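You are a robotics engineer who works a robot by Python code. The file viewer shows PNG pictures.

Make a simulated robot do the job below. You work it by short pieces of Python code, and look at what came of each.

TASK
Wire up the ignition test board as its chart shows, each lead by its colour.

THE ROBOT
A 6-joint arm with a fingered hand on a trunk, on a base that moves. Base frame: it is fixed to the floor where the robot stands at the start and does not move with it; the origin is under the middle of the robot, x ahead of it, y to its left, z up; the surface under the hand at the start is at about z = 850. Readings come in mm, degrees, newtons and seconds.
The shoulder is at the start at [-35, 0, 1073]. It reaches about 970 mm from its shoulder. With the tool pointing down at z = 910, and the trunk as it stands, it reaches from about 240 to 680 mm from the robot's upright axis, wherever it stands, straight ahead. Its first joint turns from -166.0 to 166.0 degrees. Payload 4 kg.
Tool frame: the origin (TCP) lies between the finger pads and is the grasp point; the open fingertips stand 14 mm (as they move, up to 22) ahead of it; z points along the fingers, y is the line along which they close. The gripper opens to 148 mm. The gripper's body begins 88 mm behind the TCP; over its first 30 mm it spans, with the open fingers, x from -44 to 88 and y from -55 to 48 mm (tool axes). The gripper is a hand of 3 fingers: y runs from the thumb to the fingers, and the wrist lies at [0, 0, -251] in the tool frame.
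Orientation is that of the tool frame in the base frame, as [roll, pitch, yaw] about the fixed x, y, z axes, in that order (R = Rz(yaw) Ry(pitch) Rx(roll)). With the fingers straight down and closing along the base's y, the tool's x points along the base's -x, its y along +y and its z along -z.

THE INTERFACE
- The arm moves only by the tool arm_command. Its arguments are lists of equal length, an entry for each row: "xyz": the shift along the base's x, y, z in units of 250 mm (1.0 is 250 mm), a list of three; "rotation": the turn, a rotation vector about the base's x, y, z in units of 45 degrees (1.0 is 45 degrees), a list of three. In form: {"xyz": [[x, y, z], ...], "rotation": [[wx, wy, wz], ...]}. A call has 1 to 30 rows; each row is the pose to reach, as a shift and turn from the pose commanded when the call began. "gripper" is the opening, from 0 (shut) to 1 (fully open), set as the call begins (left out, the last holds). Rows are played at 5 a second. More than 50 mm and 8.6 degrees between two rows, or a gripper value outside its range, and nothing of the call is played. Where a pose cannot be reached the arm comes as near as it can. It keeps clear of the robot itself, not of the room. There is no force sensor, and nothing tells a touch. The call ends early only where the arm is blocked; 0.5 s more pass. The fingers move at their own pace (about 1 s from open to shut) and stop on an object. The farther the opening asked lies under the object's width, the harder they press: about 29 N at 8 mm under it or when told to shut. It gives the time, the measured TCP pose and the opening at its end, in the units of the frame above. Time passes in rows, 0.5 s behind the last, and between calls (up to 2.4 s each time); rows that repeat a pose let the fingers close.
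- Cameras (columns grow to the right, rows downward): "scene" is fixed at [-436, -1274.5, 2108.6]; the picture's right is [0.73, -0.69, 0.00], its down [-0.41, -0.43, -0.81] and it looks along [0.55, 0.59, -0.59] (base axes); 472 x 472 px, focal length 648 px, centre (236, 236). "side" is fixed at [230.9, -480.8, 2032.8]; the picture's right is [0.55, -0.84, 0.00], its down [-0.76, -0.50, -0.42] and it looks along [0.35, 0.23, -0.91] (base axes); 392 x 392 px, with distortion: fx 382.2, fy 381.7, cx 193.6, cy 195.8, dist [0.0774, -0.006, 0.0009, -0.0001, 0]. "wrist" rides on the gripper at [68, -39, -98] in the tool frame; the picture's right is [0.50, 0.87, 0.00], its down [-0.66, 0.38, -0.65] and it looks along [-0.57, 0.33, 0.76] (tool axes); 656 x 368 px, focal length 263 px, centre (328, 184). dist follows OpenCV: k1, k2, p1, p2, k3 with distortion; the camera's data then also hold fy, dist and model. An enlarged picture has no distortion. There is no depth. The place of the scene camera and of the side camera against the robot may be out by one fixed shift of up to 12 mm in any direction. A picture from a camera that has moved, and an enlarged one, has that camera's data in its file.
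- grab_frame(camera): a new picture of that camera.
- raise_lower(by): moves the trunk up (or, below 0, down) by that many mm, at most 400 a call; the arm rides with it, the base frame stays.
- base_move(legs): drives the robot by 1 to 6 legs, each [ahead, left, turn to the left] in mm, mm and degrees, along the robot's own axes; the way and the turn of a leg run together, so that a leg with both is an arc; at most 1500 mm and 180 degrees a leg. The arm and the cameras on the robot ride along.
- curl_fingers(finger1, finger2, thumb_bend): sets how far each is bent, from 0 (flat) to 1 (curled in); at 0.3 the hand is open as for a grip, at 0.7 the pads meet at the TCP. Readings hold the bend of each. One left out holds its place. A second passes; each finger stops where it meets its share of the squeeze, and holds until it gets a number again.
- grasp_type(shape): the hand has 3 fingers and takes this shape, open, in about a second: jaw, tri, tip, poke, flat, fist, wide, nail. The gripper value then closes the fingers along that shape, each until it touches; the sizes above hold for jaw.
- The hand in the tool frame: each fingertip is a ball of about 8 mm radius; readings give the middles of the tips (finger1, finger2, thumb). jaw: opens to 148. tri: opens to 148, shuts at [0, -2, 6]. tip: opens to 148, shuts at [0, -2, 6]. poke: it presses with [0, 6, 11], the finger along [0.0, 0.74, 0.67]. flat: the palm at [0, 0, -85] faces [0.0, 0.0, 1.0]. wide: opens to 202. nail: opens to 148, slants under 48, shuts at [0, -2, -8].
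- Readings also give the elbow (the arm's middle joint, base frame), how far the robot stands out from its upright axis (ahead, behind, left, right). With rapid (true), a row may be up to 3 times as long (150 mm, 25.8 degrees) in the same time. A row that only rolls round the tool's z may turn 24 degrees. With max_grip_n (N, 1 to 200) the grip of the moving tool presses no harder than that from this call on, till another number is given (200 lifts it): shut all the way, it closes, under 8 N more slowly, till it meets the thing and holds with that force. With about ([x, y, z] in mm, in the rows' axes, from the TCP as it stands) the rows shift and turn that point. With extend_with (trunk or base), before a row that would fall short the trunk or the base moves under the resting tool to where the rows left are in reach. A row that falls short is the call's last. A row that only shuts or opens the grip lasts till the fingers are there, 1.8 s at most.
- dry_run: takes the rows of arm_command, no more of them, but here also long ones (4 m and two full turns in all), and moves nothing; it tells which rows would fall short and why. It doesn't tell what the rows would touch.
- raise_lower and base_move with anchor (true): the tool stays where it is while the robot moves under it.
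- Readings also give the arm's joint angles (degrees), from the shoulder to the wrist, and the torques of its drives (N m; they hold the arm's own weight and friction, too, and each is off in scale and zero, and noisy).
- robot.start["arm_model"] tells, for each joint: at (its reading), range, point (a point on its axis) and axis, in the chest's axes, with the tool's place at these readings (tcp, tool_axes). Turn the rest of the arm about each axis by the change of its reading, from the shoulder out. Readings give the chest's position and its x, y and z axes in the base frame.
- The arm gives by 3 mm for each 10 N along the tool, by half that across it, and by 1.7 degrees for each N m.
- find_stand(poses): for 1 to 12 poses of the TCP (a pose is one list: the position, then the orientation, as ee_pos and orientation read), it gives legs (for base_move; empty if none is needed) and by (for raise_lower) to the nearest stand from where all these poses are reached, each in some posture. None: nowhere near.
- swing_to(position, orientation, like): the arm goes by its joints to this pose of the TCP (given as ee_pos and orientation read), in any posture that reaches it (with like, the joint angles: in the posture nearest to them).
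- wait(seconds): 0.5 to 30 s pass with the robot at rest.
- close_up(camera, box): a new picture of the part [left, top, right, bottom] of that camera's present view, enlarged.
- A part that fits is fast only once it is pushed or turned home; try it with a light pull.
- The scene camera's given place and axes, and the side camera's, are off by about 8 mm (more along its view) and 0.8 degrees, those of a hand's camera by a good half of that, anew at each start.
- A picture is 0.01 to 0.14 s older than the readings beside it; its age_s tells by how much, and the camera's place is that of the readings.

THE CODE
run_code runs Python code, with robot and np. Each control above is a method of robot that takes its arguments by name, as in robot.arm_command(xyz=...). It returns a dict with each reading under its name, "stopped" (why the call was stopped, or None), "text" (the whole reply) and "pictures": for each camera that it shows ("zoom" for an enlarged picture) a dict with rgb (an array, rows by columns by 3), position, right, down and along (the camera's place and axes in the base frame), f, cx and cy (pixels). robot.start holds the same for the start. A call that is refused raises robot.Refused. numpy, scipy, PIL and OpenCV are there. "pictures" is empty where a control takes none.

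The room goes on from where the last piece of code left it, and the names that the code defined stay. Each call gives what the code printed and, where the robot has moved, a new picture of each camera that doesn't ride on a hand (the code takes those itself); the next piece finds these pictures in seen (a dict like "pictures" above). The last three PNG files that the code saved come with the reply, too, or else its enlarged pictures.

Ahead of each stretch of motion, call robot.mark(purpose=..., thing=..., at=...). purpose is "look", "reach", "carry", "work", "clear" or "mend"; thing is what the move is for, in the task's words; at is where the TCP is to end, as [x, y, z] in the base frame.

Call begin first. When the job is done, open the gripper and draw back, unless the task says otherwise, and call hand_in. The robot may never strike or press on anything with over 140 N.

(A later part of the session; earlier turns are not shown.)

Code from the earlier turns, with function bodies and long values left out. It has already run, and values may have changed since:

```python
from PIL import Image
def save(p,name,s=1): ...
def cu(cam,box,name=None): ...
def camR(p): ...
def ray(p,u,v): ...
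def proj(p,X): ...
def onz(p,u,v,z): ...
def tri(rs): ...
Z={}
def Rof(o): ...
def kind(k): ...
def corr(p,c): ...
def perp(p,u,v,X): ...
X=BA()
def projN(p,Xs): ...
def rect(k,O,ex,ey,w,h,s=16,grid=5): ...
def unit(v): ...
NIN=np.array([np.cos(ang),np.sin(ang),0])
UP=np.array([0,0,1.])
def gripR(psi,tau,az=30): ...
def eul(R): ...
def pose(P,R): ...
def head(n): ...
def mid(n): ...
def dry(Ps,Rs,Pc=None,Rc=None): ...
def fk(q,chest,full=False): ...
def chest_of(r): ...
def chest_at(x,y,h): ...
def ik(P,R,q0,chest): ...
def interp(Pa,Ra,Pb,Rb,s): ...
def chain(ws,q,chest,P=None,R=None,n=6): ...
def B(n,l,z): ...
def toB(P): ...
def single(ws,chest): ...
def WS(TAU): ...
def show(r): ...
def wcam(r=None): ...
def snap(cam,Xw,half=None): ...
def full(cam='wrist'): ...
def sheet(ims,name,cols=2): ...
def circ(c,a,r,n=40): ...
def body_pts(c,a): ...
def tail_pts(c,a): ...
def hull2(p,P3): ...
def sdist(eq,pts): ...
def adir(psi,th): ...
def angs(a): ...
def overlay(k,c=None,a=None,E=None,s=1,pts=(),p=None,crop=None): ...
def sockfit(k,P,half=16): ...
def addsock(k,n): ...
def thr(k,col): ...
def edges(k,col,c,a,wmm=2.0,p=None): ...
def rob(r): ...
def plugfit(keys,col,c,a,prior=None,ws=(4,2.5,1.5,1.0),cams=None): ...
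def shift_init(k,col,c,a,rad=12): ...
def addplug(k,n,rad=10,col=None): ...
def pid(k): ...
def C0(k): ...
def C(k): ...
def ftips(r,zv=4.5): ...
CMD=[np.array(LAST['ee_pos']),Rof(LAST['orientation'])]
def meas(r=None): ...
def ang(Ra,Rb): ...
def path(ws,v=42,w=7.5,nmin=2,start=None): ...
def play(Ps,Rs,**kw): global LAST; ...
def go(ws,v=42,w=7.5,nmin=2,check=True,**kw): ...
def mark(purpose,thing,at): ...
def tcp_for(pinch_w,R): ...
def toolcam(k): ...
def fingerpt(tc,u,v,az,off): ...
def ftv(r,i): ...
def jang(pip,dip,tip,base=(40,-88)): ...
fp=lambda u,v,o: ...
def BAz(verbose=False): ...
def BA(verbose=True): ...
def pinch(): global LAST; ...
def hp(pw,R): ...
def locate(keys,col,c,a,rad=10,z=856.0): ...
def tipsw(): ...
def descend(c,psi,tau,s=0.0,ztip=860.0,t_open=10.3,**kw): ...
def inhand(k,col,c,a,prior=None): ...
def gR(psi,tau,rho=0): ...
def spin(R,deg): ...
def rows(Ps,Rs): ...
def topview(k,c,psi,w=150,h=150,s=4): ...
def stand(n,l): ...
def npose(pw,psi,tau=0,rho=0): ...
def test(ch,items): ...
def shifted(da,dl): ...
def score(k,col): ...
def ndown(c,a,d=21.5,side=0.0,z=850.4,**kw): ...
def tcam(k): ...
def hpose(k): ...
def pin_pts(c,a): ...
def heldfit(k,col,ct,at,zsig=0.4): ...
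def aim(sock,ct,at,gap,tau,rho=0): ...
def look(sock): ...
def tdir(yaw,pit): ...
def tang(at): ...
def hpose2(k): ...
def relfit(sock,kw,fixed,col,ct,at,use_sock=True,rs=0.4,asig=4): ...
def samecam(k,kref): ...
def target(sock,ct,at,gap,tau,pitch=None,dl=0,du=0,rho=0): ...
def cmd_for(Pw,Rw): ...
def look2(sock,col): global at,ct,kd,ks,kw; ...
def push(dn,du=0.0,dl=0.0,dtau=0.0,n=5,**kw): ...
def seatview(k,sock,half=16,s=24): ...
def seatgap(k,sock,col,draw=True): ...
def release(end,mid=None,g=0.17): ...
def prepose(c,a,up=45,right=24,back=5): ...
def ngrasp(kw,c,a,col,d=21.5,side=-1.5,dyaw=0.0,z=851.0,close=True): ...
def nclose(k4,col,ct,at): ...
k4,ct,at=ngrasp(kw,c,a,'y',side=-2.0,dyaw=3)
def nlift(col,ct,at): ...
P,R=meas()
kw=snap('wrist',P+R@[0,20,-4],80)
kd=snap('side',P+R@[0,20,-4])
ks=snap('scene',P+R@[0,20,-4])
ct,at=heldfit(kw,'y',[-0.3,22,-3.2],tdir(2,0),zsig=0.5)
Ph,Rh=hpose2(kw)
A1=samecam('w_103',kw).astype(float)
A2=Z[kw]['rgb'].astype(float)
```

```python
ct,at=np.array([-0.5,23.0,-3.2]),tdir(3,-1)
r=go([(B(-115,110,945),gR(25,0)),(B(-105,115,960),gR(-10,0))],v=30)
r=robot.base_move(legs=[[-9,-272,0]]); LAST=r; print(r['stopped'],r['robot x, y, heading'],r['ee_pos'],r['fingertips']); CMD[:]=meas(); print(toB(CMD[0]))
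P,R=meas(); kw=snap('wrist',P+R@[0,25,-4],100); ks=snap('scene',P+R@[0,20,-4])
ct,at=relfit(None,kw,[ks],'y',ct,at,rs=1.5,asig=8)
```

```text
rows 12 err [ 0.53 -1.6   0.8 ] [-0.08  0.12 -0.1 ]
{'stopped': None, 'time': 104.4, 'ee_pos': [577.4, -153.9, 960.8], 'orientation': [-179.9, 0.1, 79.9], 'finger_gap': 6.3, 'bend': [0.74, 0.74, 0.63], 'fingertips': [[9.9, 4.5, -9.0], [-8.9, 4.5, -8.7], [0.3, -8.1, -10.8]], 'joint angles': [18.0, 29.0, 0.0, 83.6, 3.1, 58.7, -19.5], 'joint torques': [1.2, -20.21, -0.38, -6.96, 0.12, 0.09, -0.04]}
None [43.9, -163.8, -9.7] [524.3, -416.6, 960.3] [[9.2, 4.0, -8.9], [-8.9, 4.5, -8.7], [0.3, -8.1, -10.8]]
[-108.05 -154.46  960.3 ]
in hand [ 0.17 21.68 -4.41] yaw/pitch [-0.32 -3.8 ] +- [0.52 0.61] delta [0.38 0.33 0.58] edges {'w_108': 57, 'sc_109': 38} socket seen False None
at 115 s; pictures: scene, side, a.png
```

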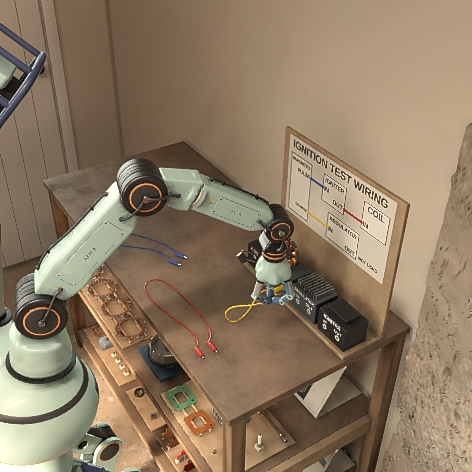

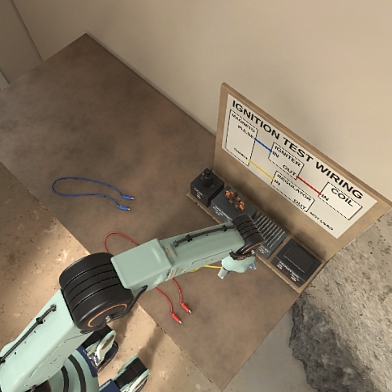

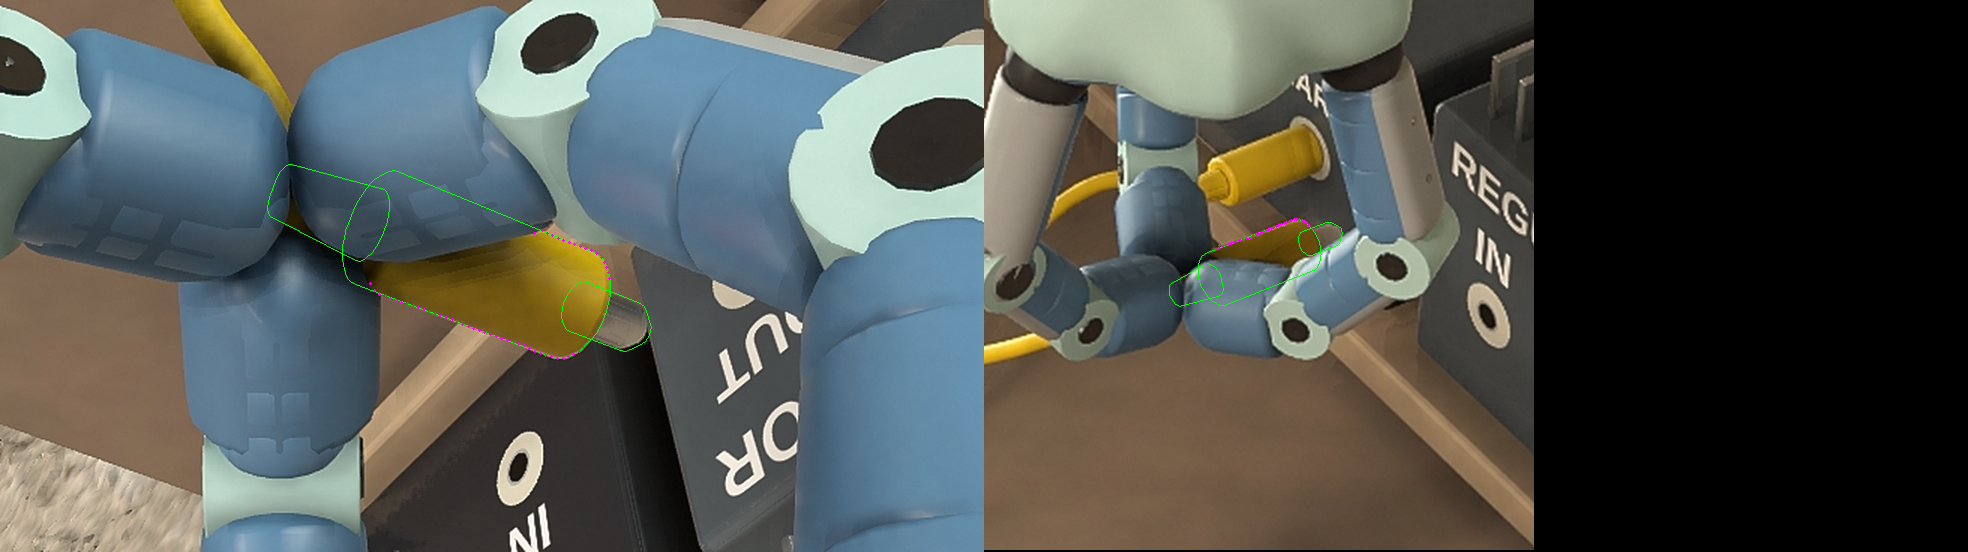

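```python
import inspect
k1=full('scene');k2=full('side');k3=full('wrist')
ka=snap('scene',B(-80,-100,880),70); kb=snap('side',B(-80,-100,880),70)
sheet([ka,kb,k1,k3],'a.png',2)
Pa,Ra=aim('regIN',ct,at,14,3); print(Pa,toB(Pa),tang(at))
print(LAST['text'])
```

```text
[ 578.11 -402.99  886.42] [ -57.67 -131.19  886.42] (np.float64(-0.3230726503952588), np.float64(-3.7986580612781564))
time: 114.5
ee_pos: [524.3, -416.6, 960.3]
orientation: [-179.8, 0.1, 80.5]
finger_gap: 6.3
shape: nail
bend: [0.74, 0.74, 0.63]
fingertips: [[9.2, 4.0, -8.9], [-8.9, 4.5, -8.7], [0.3, -8.1, -10.8]]
joint angles: [18.0, 29.0, 0.0, 83.6, 3.2, 58.7, -19.6]
joint torques: [0.76, -20.25, -0.29, -7.05, 0.07, 0.16, -0.02]
elbow: [248.2, -264.1, 1359.7]
trunk travel left (down, up): [-239.0, 77.0]
robot x, y, heading: [43.9, -163.8, -9.7]
stands out: [570.0, 297.0, 361.0, 260.0]
chest position: [-16.8, -152.4, 1092.9]
chest axes: [[0.9729, -0.1658, -0.1611], [0.168, 0.9858, 0.0005], [0.1587, -0.0276, 0.9869]]
at 119 s; pictures: a.png
```

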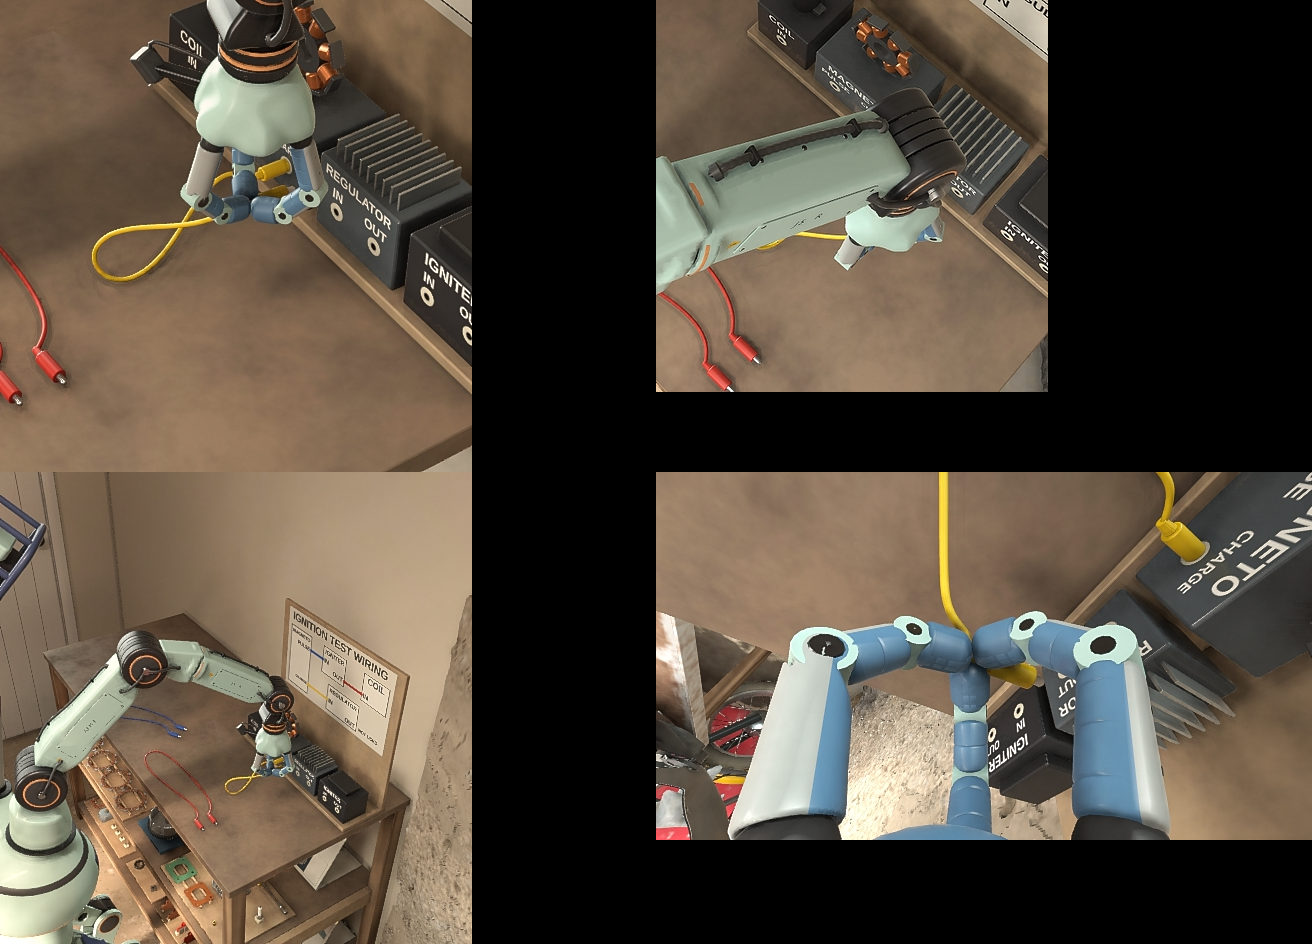

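```python
sock='regIN'; col='yellow' if 'yellow' in str(col) or True and isinstance(col,str) and len(col)>1 else col
print(col)
Pa,Ra=aim(sock,ct,at,13,4)
mark('carry','yellow lead plug to REGULATOR IN',aim(sock,ct,at,-9,4)[0])
r=go([(Pa-18*NIN+16*UP,Ra),(Pa,Ra)],v=25)
kw,ks,kd=look(sock); ct,at=relfit(sock,kw,[ks],col,ct,at)
```

```text
Traceback (most recent call last):
  File "code76", line 1, in <module>
    sock='regIN'; col='yellow' if 'yellow' in str(col) or True and isinstance(col,str) and len(col)>1 else col
                                                  ^^^
NameError: name 'col' is not defined
at 119 s; pictures: none, as the robot has not moved
```

```python
sock='regIN'; col='y'
Pa,Ra=aim(sock,ct,at,13,4)
mark('carry','yellow lead plug to REGULATOR IN',aim(sock,ct,at,-9,4)[0])
r=go([(Pa-16*NIN+14*UP,Ra),(Pa,Ra)],v=25)
kw,ks,kd=look(sock); ct,at=relfit(sock,kw,[ks],col,ct,at)
```

```text
rows 7 err [0.31 1.69 0.83] [ 0.21  0.06 -0.02]
{'stopped': None, 'time': 120.7, 'ee_pos': [579.5, -401.5, 886.5], 'orientation': [176.1, -0.2, 79.7], 'finger_gap': 6.3, 'bend': [0.74, 0.74, 0.63], 'fingertips': [[9.2, 4.0, -8.9], [-8.9, 4.5, -8.7], [0.3, -8.1, -10.8]], 'joint angles': [14.6, 38.5, 0.0, 79.1, 4.5, 49.7, -16.5], 'joint torques': [0.76, -22.92, -0.49, -6.55, 0.1, -0.02, -0.04]}
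in hand [-0.07 21.82 -4.01] yaw/pitch [-0.63 -5.07] +- [0.43 0.52] delta [ 1.71  0.38 -0.31] edges {'w_115': 57, 'sc_116': 42} socket seen True 6.61
tip vs socket (n,l,u) [-11.76   2.26  -0.88] plug yaw/pitch in world [-0.3 -1.2] true-cmd [1.54 2.41 0.07]
at 122 s; pictures: scene, side, a.png
```

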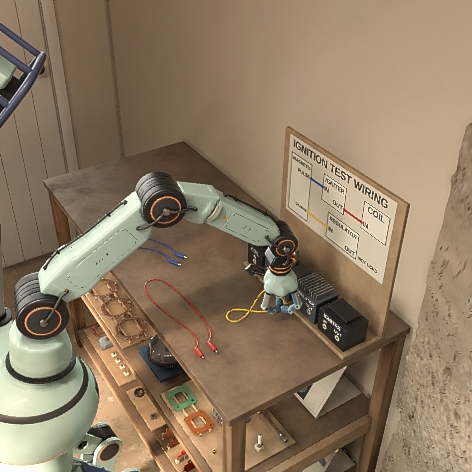

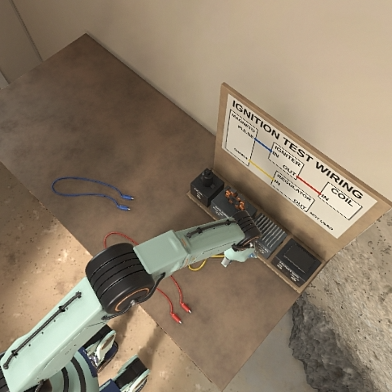

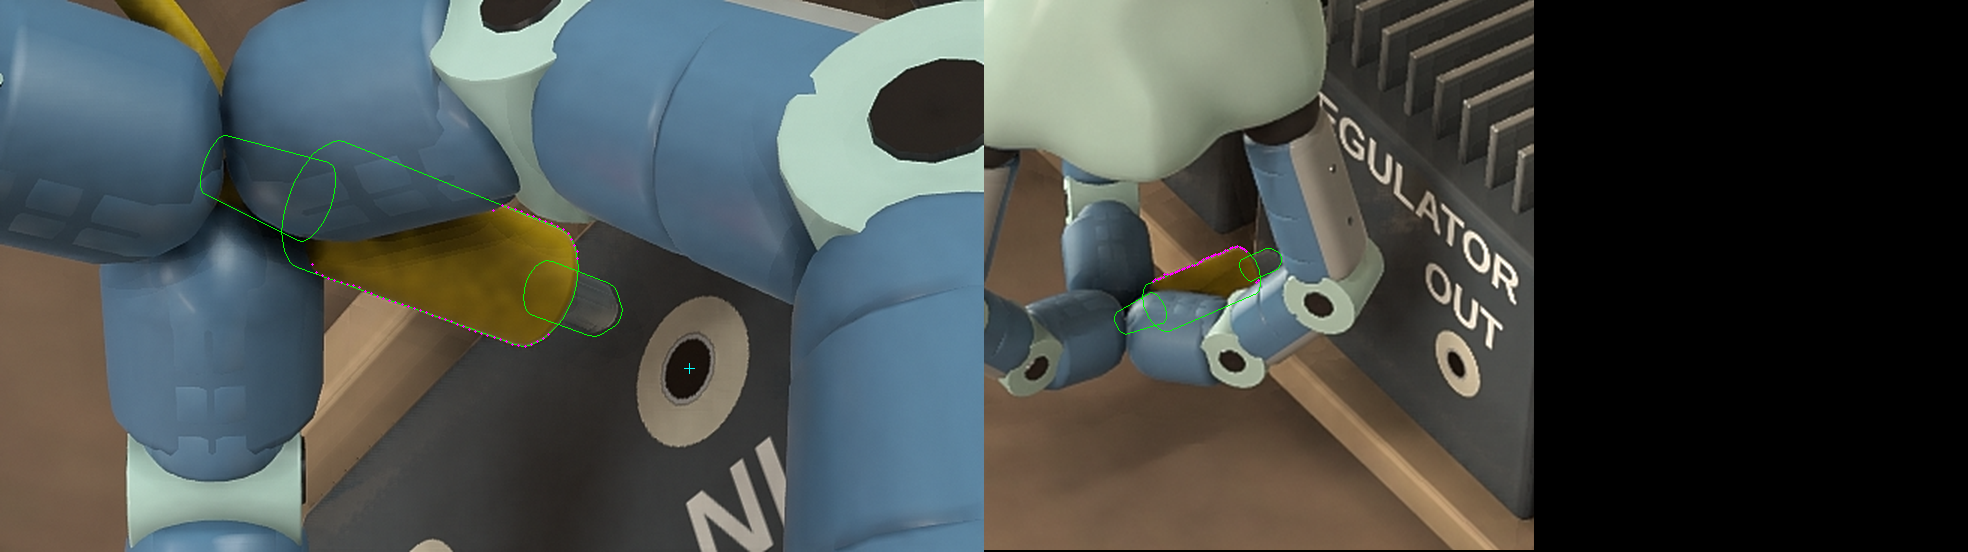

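```python
r=go([cmd_for(*target(sock,ct,at,2,5.2))],v=4)
kw,ks,kd=look(sock); ct,at=relfit(sock,kw,[ks],col,ct,at)
```

```text
rows 4 err [-0.63  1.1   1.03] [0.03 0.08 0.25]
{'stopped': None, 'time': 125.2, 'ee_pos': [587.8, -406.4, 886.6], 'orientation': [174.8, 0.2, 80.3], 'finger_gap': 5.4, 'bend': [0.74, 0.74, 0.63], 'fingertips': [[9.2, 4.0, -8.9], [-8.9, 4.5, -8.7], [0.3, -8.1, -10.8]], 'joint angles': [14.6, 39.1, 0.0, 78.0, 4.7, 48.9, -17.2], 'joint torques': [0.6, -22.38, -0.54, -6.77, 0.06, 0.0, 0.0]}
in hand [-0.24 21.88 -3.93] yaw/pitch [-1.14 -4.45] +- [0.49 0.59] delta [ 1.37  0.4  -0.61] edges {'w_118': 57, 'sc_119': 42} socket seen True 6.49
tip vs socket (n,l,u) [-2.53 -0.62  0.38] plug yaw/pitch in world [-0.3  0.8] true-cmd [0.88 2.1  0.27]
at 125 s; pictures: scene, side, a.png
```

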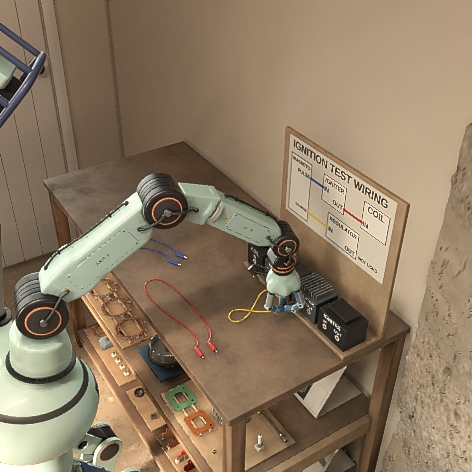

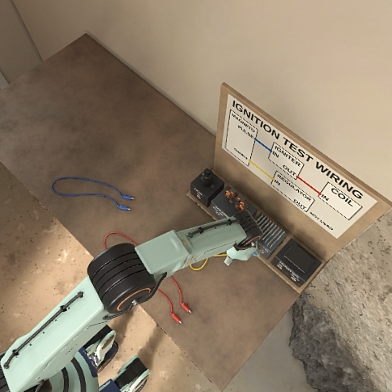

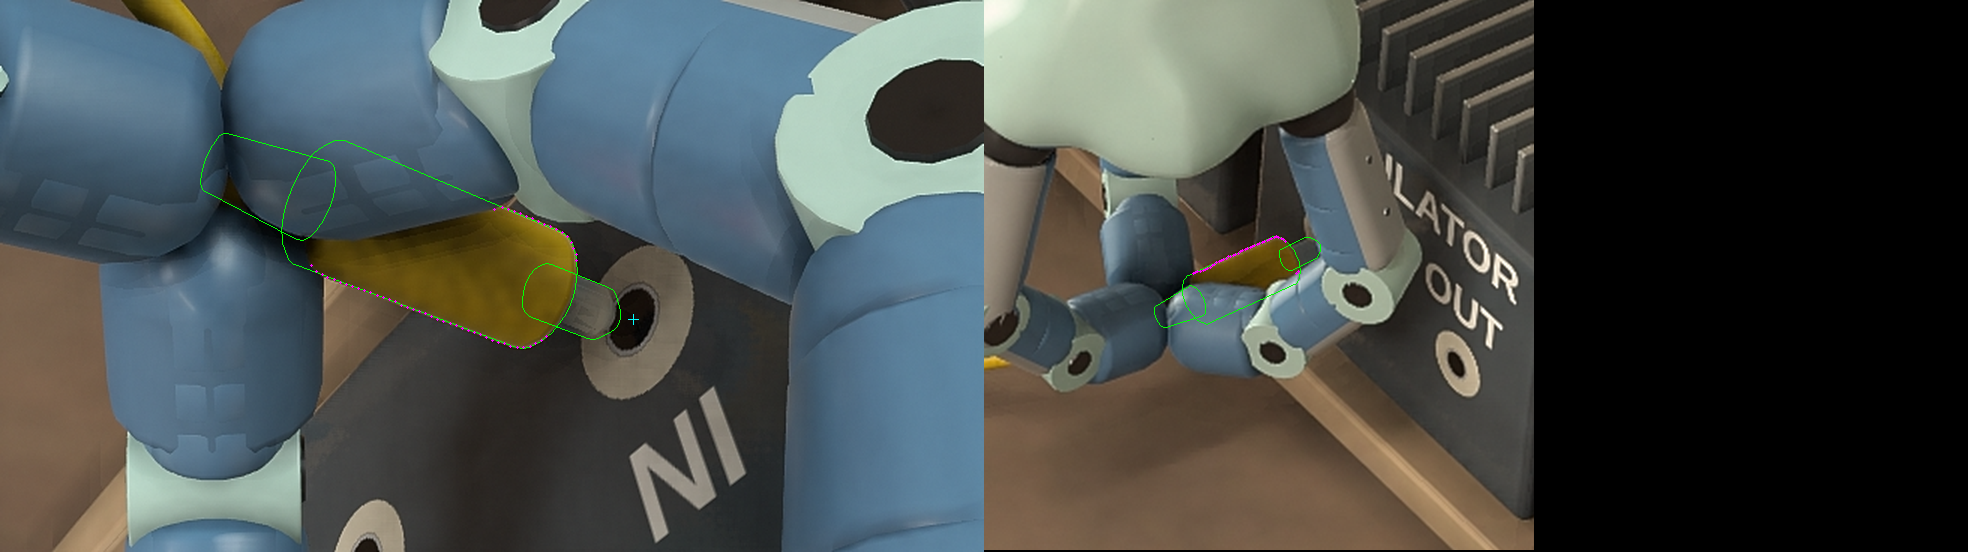

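```python
mark('work','yellow lead plug into REGULATOR IN',aim(sock,ct,at,-9,5.2)[0])
r=go([cmd_for(*target(sock,ct,at,-4.5,5.2,dl=-0.2,du=0.1))],v=2.2)
look2(sock,col)
```

```text
rows 6 err [0.22 1.79 0.99] [-0.1   0.08 -0.05]
{'stopped': None, 'time': 126.5, 'ee_pos': [595.6, -406.8, 886.3], 'orientation': [174.8, 0.2, 80.3], 'finger_gap': 4.3, 'bend': [0.74, 0.74, 0.63], 'fingertips': [[9.0, 2.6, -8.8], [-8.9, 3.0, -9.5], [0.0, -7.3, -8.7]], 'joint angles': [14.5, 40.1, 0.0, 76.1, 4.6, 49.9, -16.9], 'joint torques': [0.69, -23.68, -0.45, -8.55, 0.22, -0.92, -0.03]}
in hand [ 0.25 20.83 -4.38] yaw/pitch [-0.21 -3.81] +- [0.53 0.63] delta [-0.2  -0.12 -0.26] edges {'w_121': 57, 'sc_122': 51} socket seen False None
tip vs socket (n,l,u) [ 2.07 -0.43  1.09] plug yaw/pitch in world [0.7 1.4] true-cmd [-0.59  1.48  0.66]
at 127 s; pictures: scene, side, a.png, b.png
```

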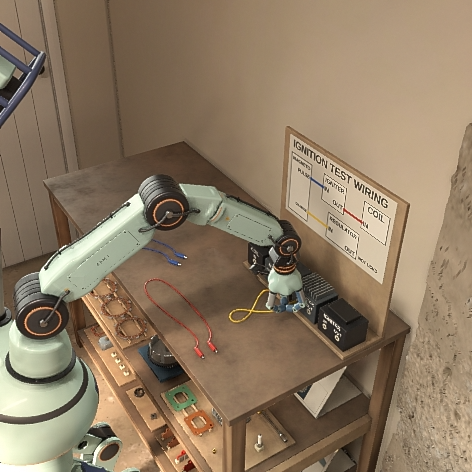

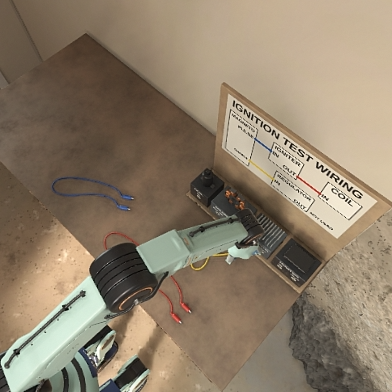

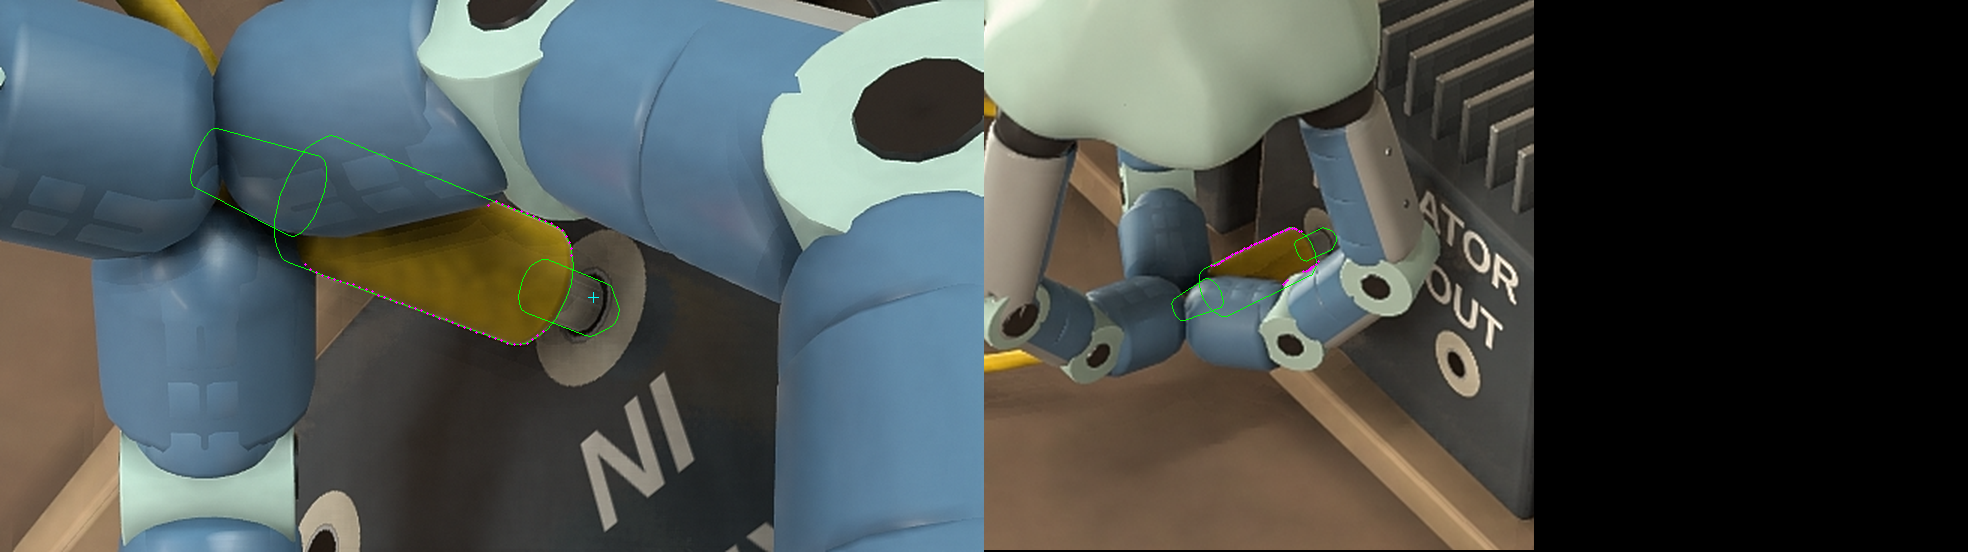

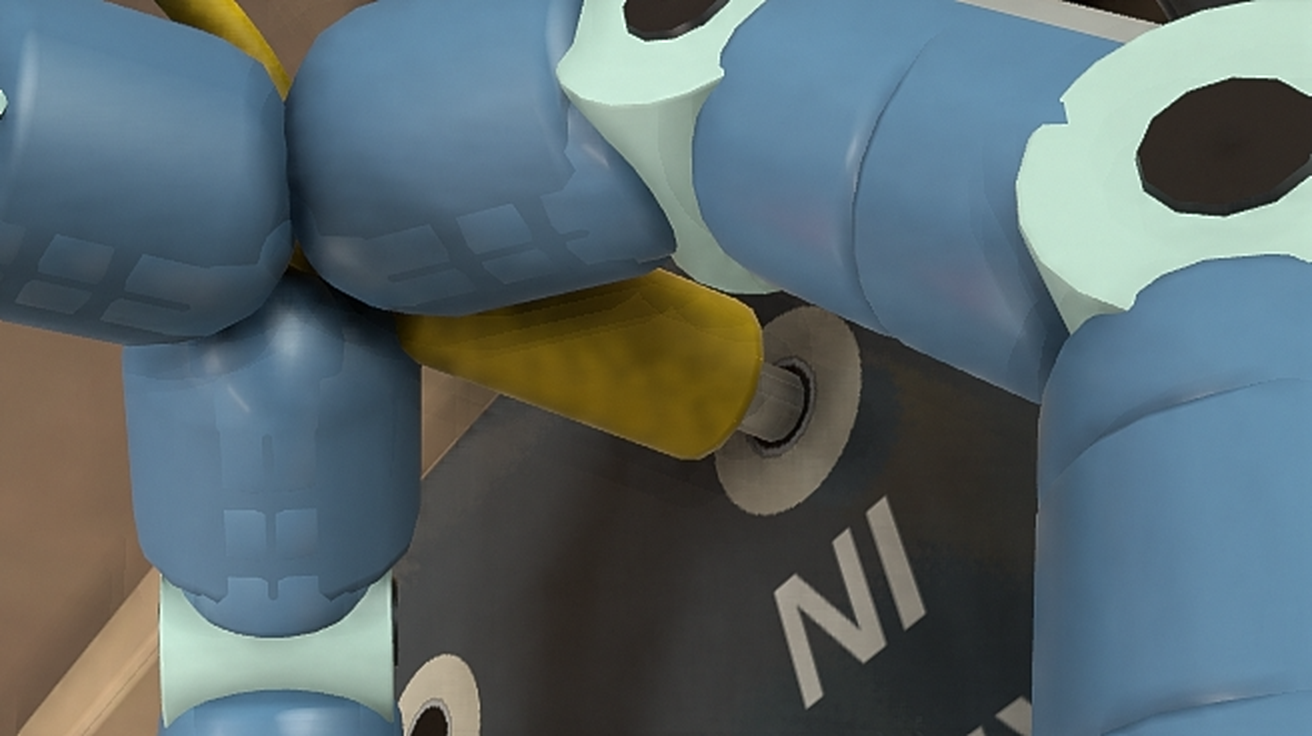

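```python
r=push(5,du=-0.3,dtau=0.5,gripper=0.0,max_grip_n=12)
look2(sock,col)
```

```text
rows 5 err [-4.15  1.92  0.76] [ 0.18 -0.07 -0.05]
{'stopped': None, 'time': 127.9, 'ee_pos': [596.2, -407.6, 885.7], 'orientation': [174.2, -0.1, 80.3], 'finger_gap': 2.4, 'bend': [0.74, 0.74, 0.63], 'fingertips': [[9.7, 3.3, -8.5], [-9.2, 2.1, -8.1], [-0.2, -8.5, -9.2]], 'joint angles': [14.5, 40.3, 0.0, 75.8, 4.9, 49.5, -17.2], 'joint torques': [0.35, -24.6, -0.43, -9.74, 0.45, -1.62, -0.03]}
in hand [ 0.32 19.67 -4.55] yaw/pitch [-1.14 -2.21] +- [0.53 0.66] delta [ 0.08 -0.2  -0.07] edges {'w_124': 59, 'sc_125': 40} socket seen False None
tip vs socket (n,l,u) [ 1.89 -1.25  1.99] plug yaw/pitch in world [-0.2  3.5] true-cmd [-4.59  1.71  0.88]
at 128 s; pictures: scene, side, a.png, b.png
```

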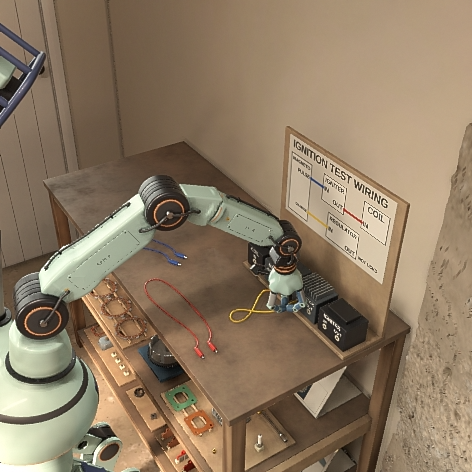

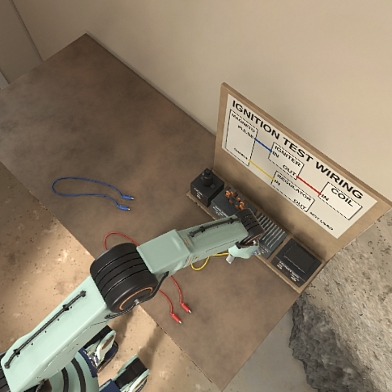

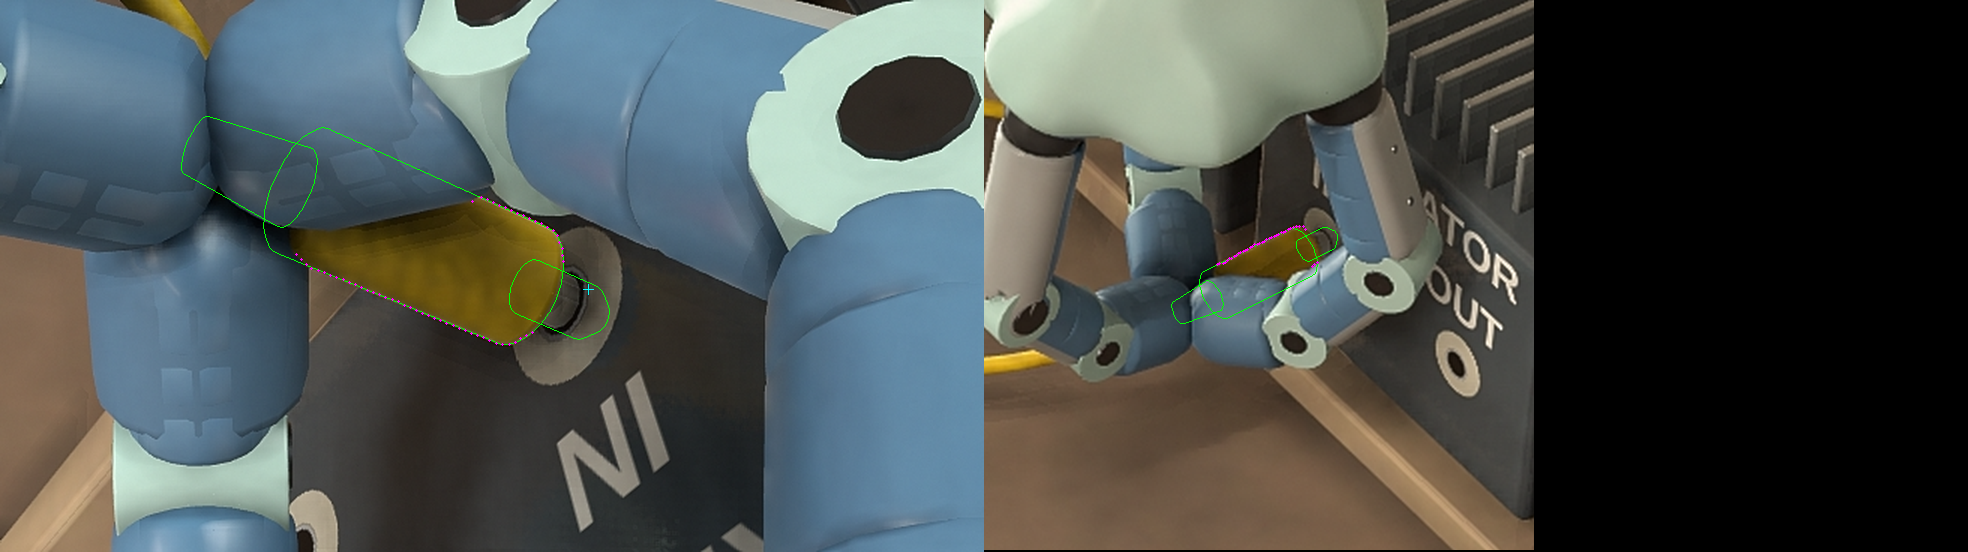

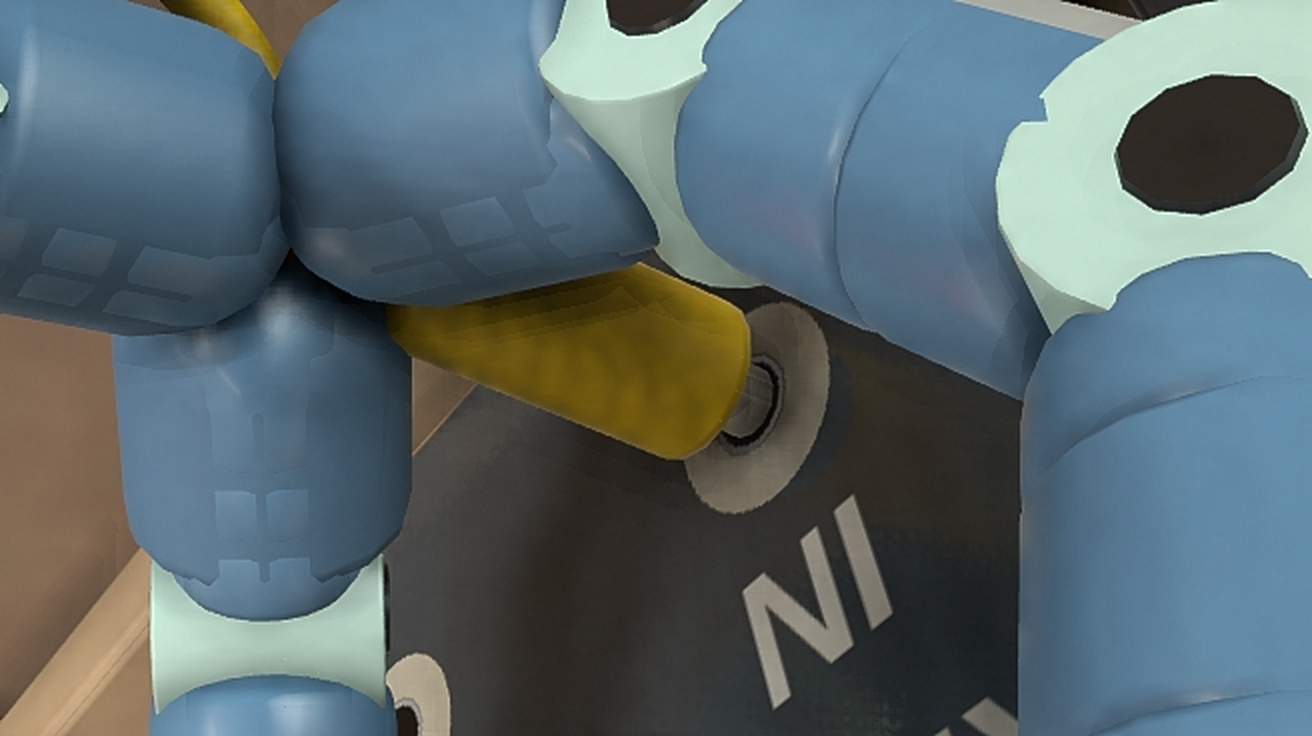

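```python
r=push(5,du=1.5,dtau=2.0)
look2(sock,col); g,o=seatgap(kw,sock,col)
```

```text
rows 5 err [-3.76  1.98  0.11] [0.07 0.25 0.05]
{'stopped': None, 'time': 129.3, 'ee_pos': [601.7, -408.5, 886.3], 'orientation': [172.5, 0.1, 80.4], 'finger_gap': 2.3, 'bend': [0.74, 0.74, 0.63], 'fingertips': [[9.3, 1.6, -8.2], [-9.2, 2.1, -8.1], [0.1, -8.1, -7.9]], 'joint angles': [14.5, 39.9, 0.0, 76.9, 5.6, 47.1, -17.8], 'joint torques': [-0.26, -24.44, -0.43, -10.92, 0.47, -1.98, 0.04]}
in hand [ 0.11 19.12 -3.56] yaw/pitch [-1.38 -3.97] +- [0.48 0.59] delta [-0.   -0.31 -0.23] edges {'w_127': 57, 'sc_128': 40} socket seen False None
tip vs socket (n,l,u) [ 6.94 -0.72  1.36] plug yaw/pitch in world [-0.4  3.5] true-cmd [-3.98  2.41 -0.57]
regIN ring pts 35 off [0.54 0.3 ] gap 1.76 yaw/pitch [-2.2  1.7] {'w_127': (57, 0.05)}
at 129 s; pictures: scene, side, a.png, b.png
```

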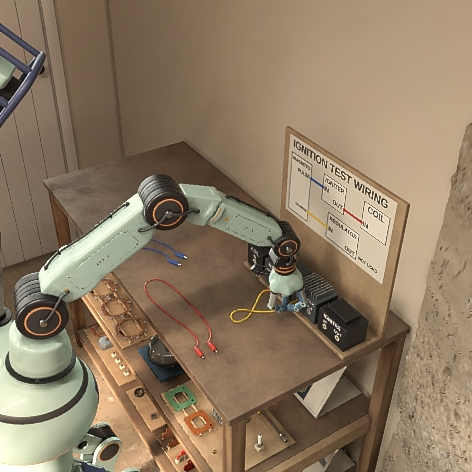

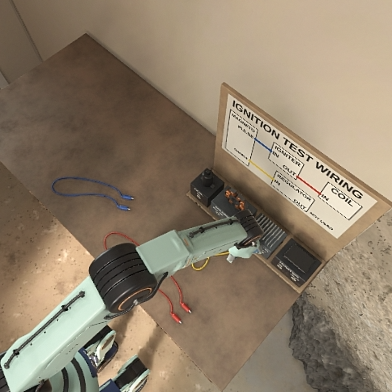

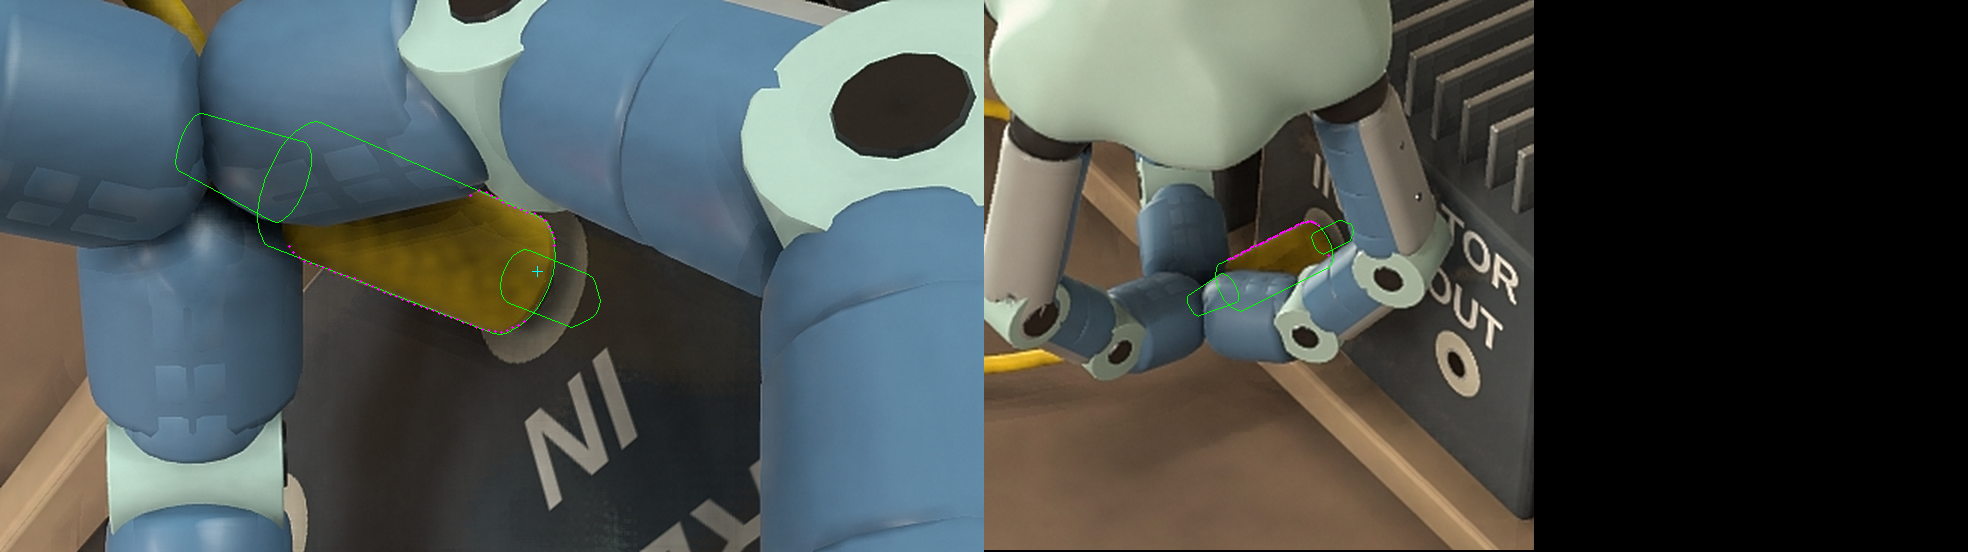

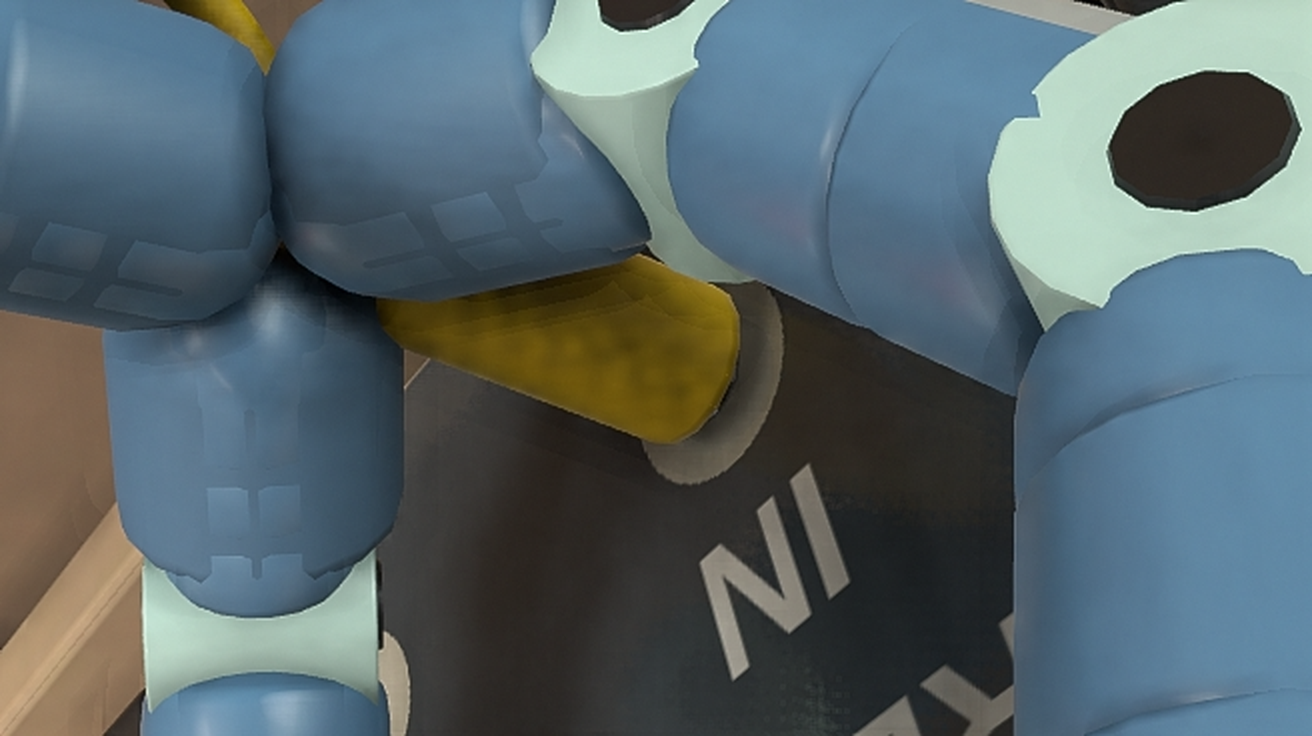

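```python
r=push(3.5,du=1.0,dtau=1.5,n=4)
look2(sock,col); g,o=seatgap(kw,sock,col)
```

```text
rows 4 err [-5.74  2.35  0.68] [-0.    0.26 -0.04]
{'stopped': None, 'time': 130.6, 'ee_pos': [603.3, -408.8, 887.7], 'orientation': [171.0, 0.2, 80.3], 'finger_gap': 2.3, 'bend': [0.74, 0.74, 0.62], 'fingertips': [[8.9, 1.3, -8.3], [-8.9, 0.4, -7.6], [-0.3, -9.3, -7.6]], 'joint angles': [14.6, 39.4, 0.0, 77.8, 6.1, 45.3, -18.4], 'joint torques': [-0.75, -25.71, -0.4, -12.45, 0.67, -3.07, 0.04]}
in hand [-0.37 18.54 -1.9 ] yaw/pitch [-1.37 -7.46] +- [0.59 0.67] delta [ 0.21 -0.21  0.03] edges {'w_130': 49, 'sc_131': 38} socket seen False None
tip vs socket (n,l,u) [ 8.66 -0.69  1.25] plug yaw/pitch in world [-0.4  1.6] true-cmd [-5.35  3.16  0.49]
regIN ring pts 31 off [0.12 0.31] gap -0.32 yaw/pitch [-0.7  0.5] {'w_130': (49, 0.1)}
at 131 s; pictures: scene, side, a.png, b.png
```

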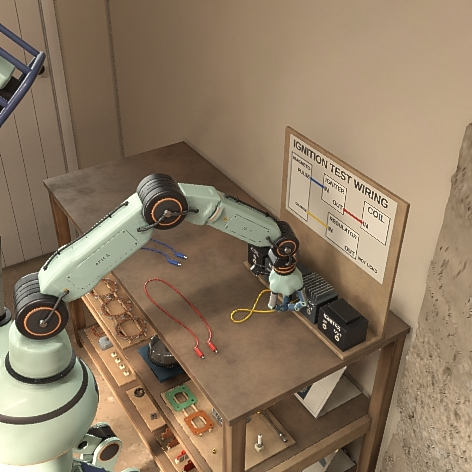

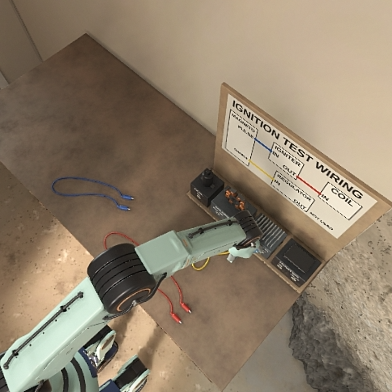

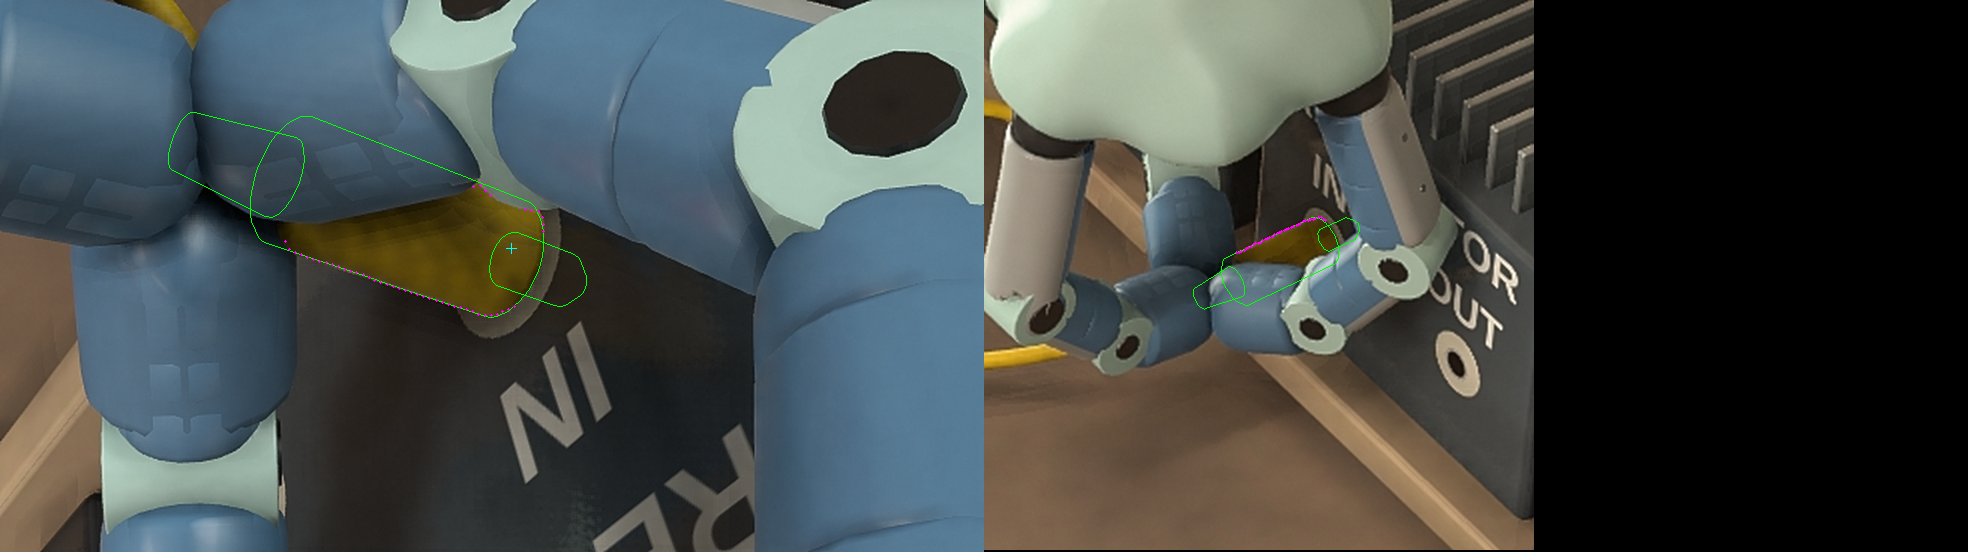

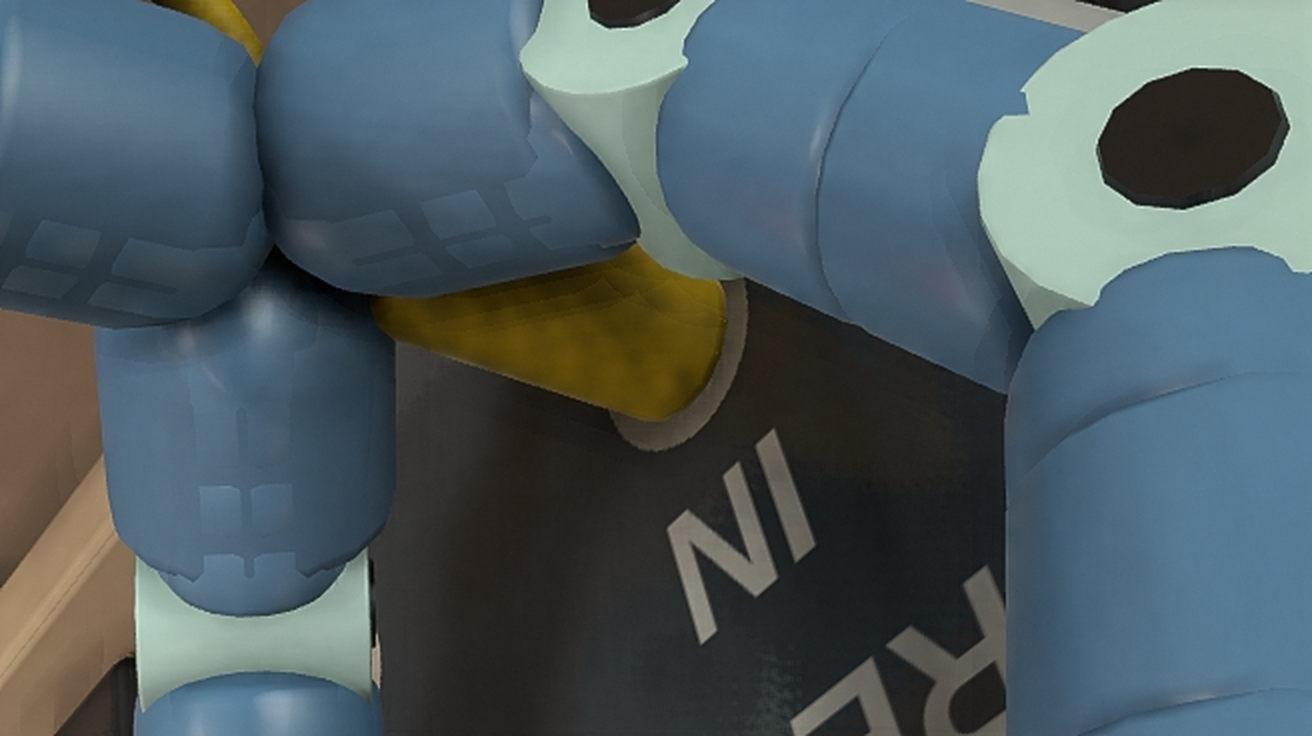

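```python
r=push(-10,du=-0.5,n=5)
look2(sock,col); g,o=seatgap(kw,sock,col)
```

```text
rows 5 err [-0.41  0.71  0.18] [-0.25  0.   -0.04]
{'stopped': None, 'time': 132.1, 'ee_pos': [598.8, -408.6, 886.7], 'orientation': [170.7, 0.4, 80.3], 'finger_gap': 0.9, 'bend': [0.74, 0.74, 0.64], 'fingertips': [[9.1, 3.8, -8.0], [-8.0, 2.7, -7.9], [0.7, -6.7, -9.2]], 'joint angles': [14.7, 38.4, 0.0, 79.8, 6.3, 44.0, -18.7], 'joint torques': [0.89, -20.84, -0.43, -5.69, -0.03, 0.65, 0.04]}
in hand [ 0.11 19.44 -2.25] yaw/pitch [-1.59 -6.91] +- [0.67 0.76] delta [0.1  0.03 0.11] edges {'w_133': 38, 'sc_134': 32} socket seen False None
tip vs socket (n,l,u) [ 4.14 -0.96  1.76] plug yaw/pitch in world [-0.6  2.4] true-cmd [-0.86  1.64  0.64]
regIN ring pts 20 off [2.97 1.62] gap -0.13 yaw/pitch [-1.1  0.9] {'w_133': (57, 0.08)}
at 132 s; pictures: scene, side, a.png, b.png
```

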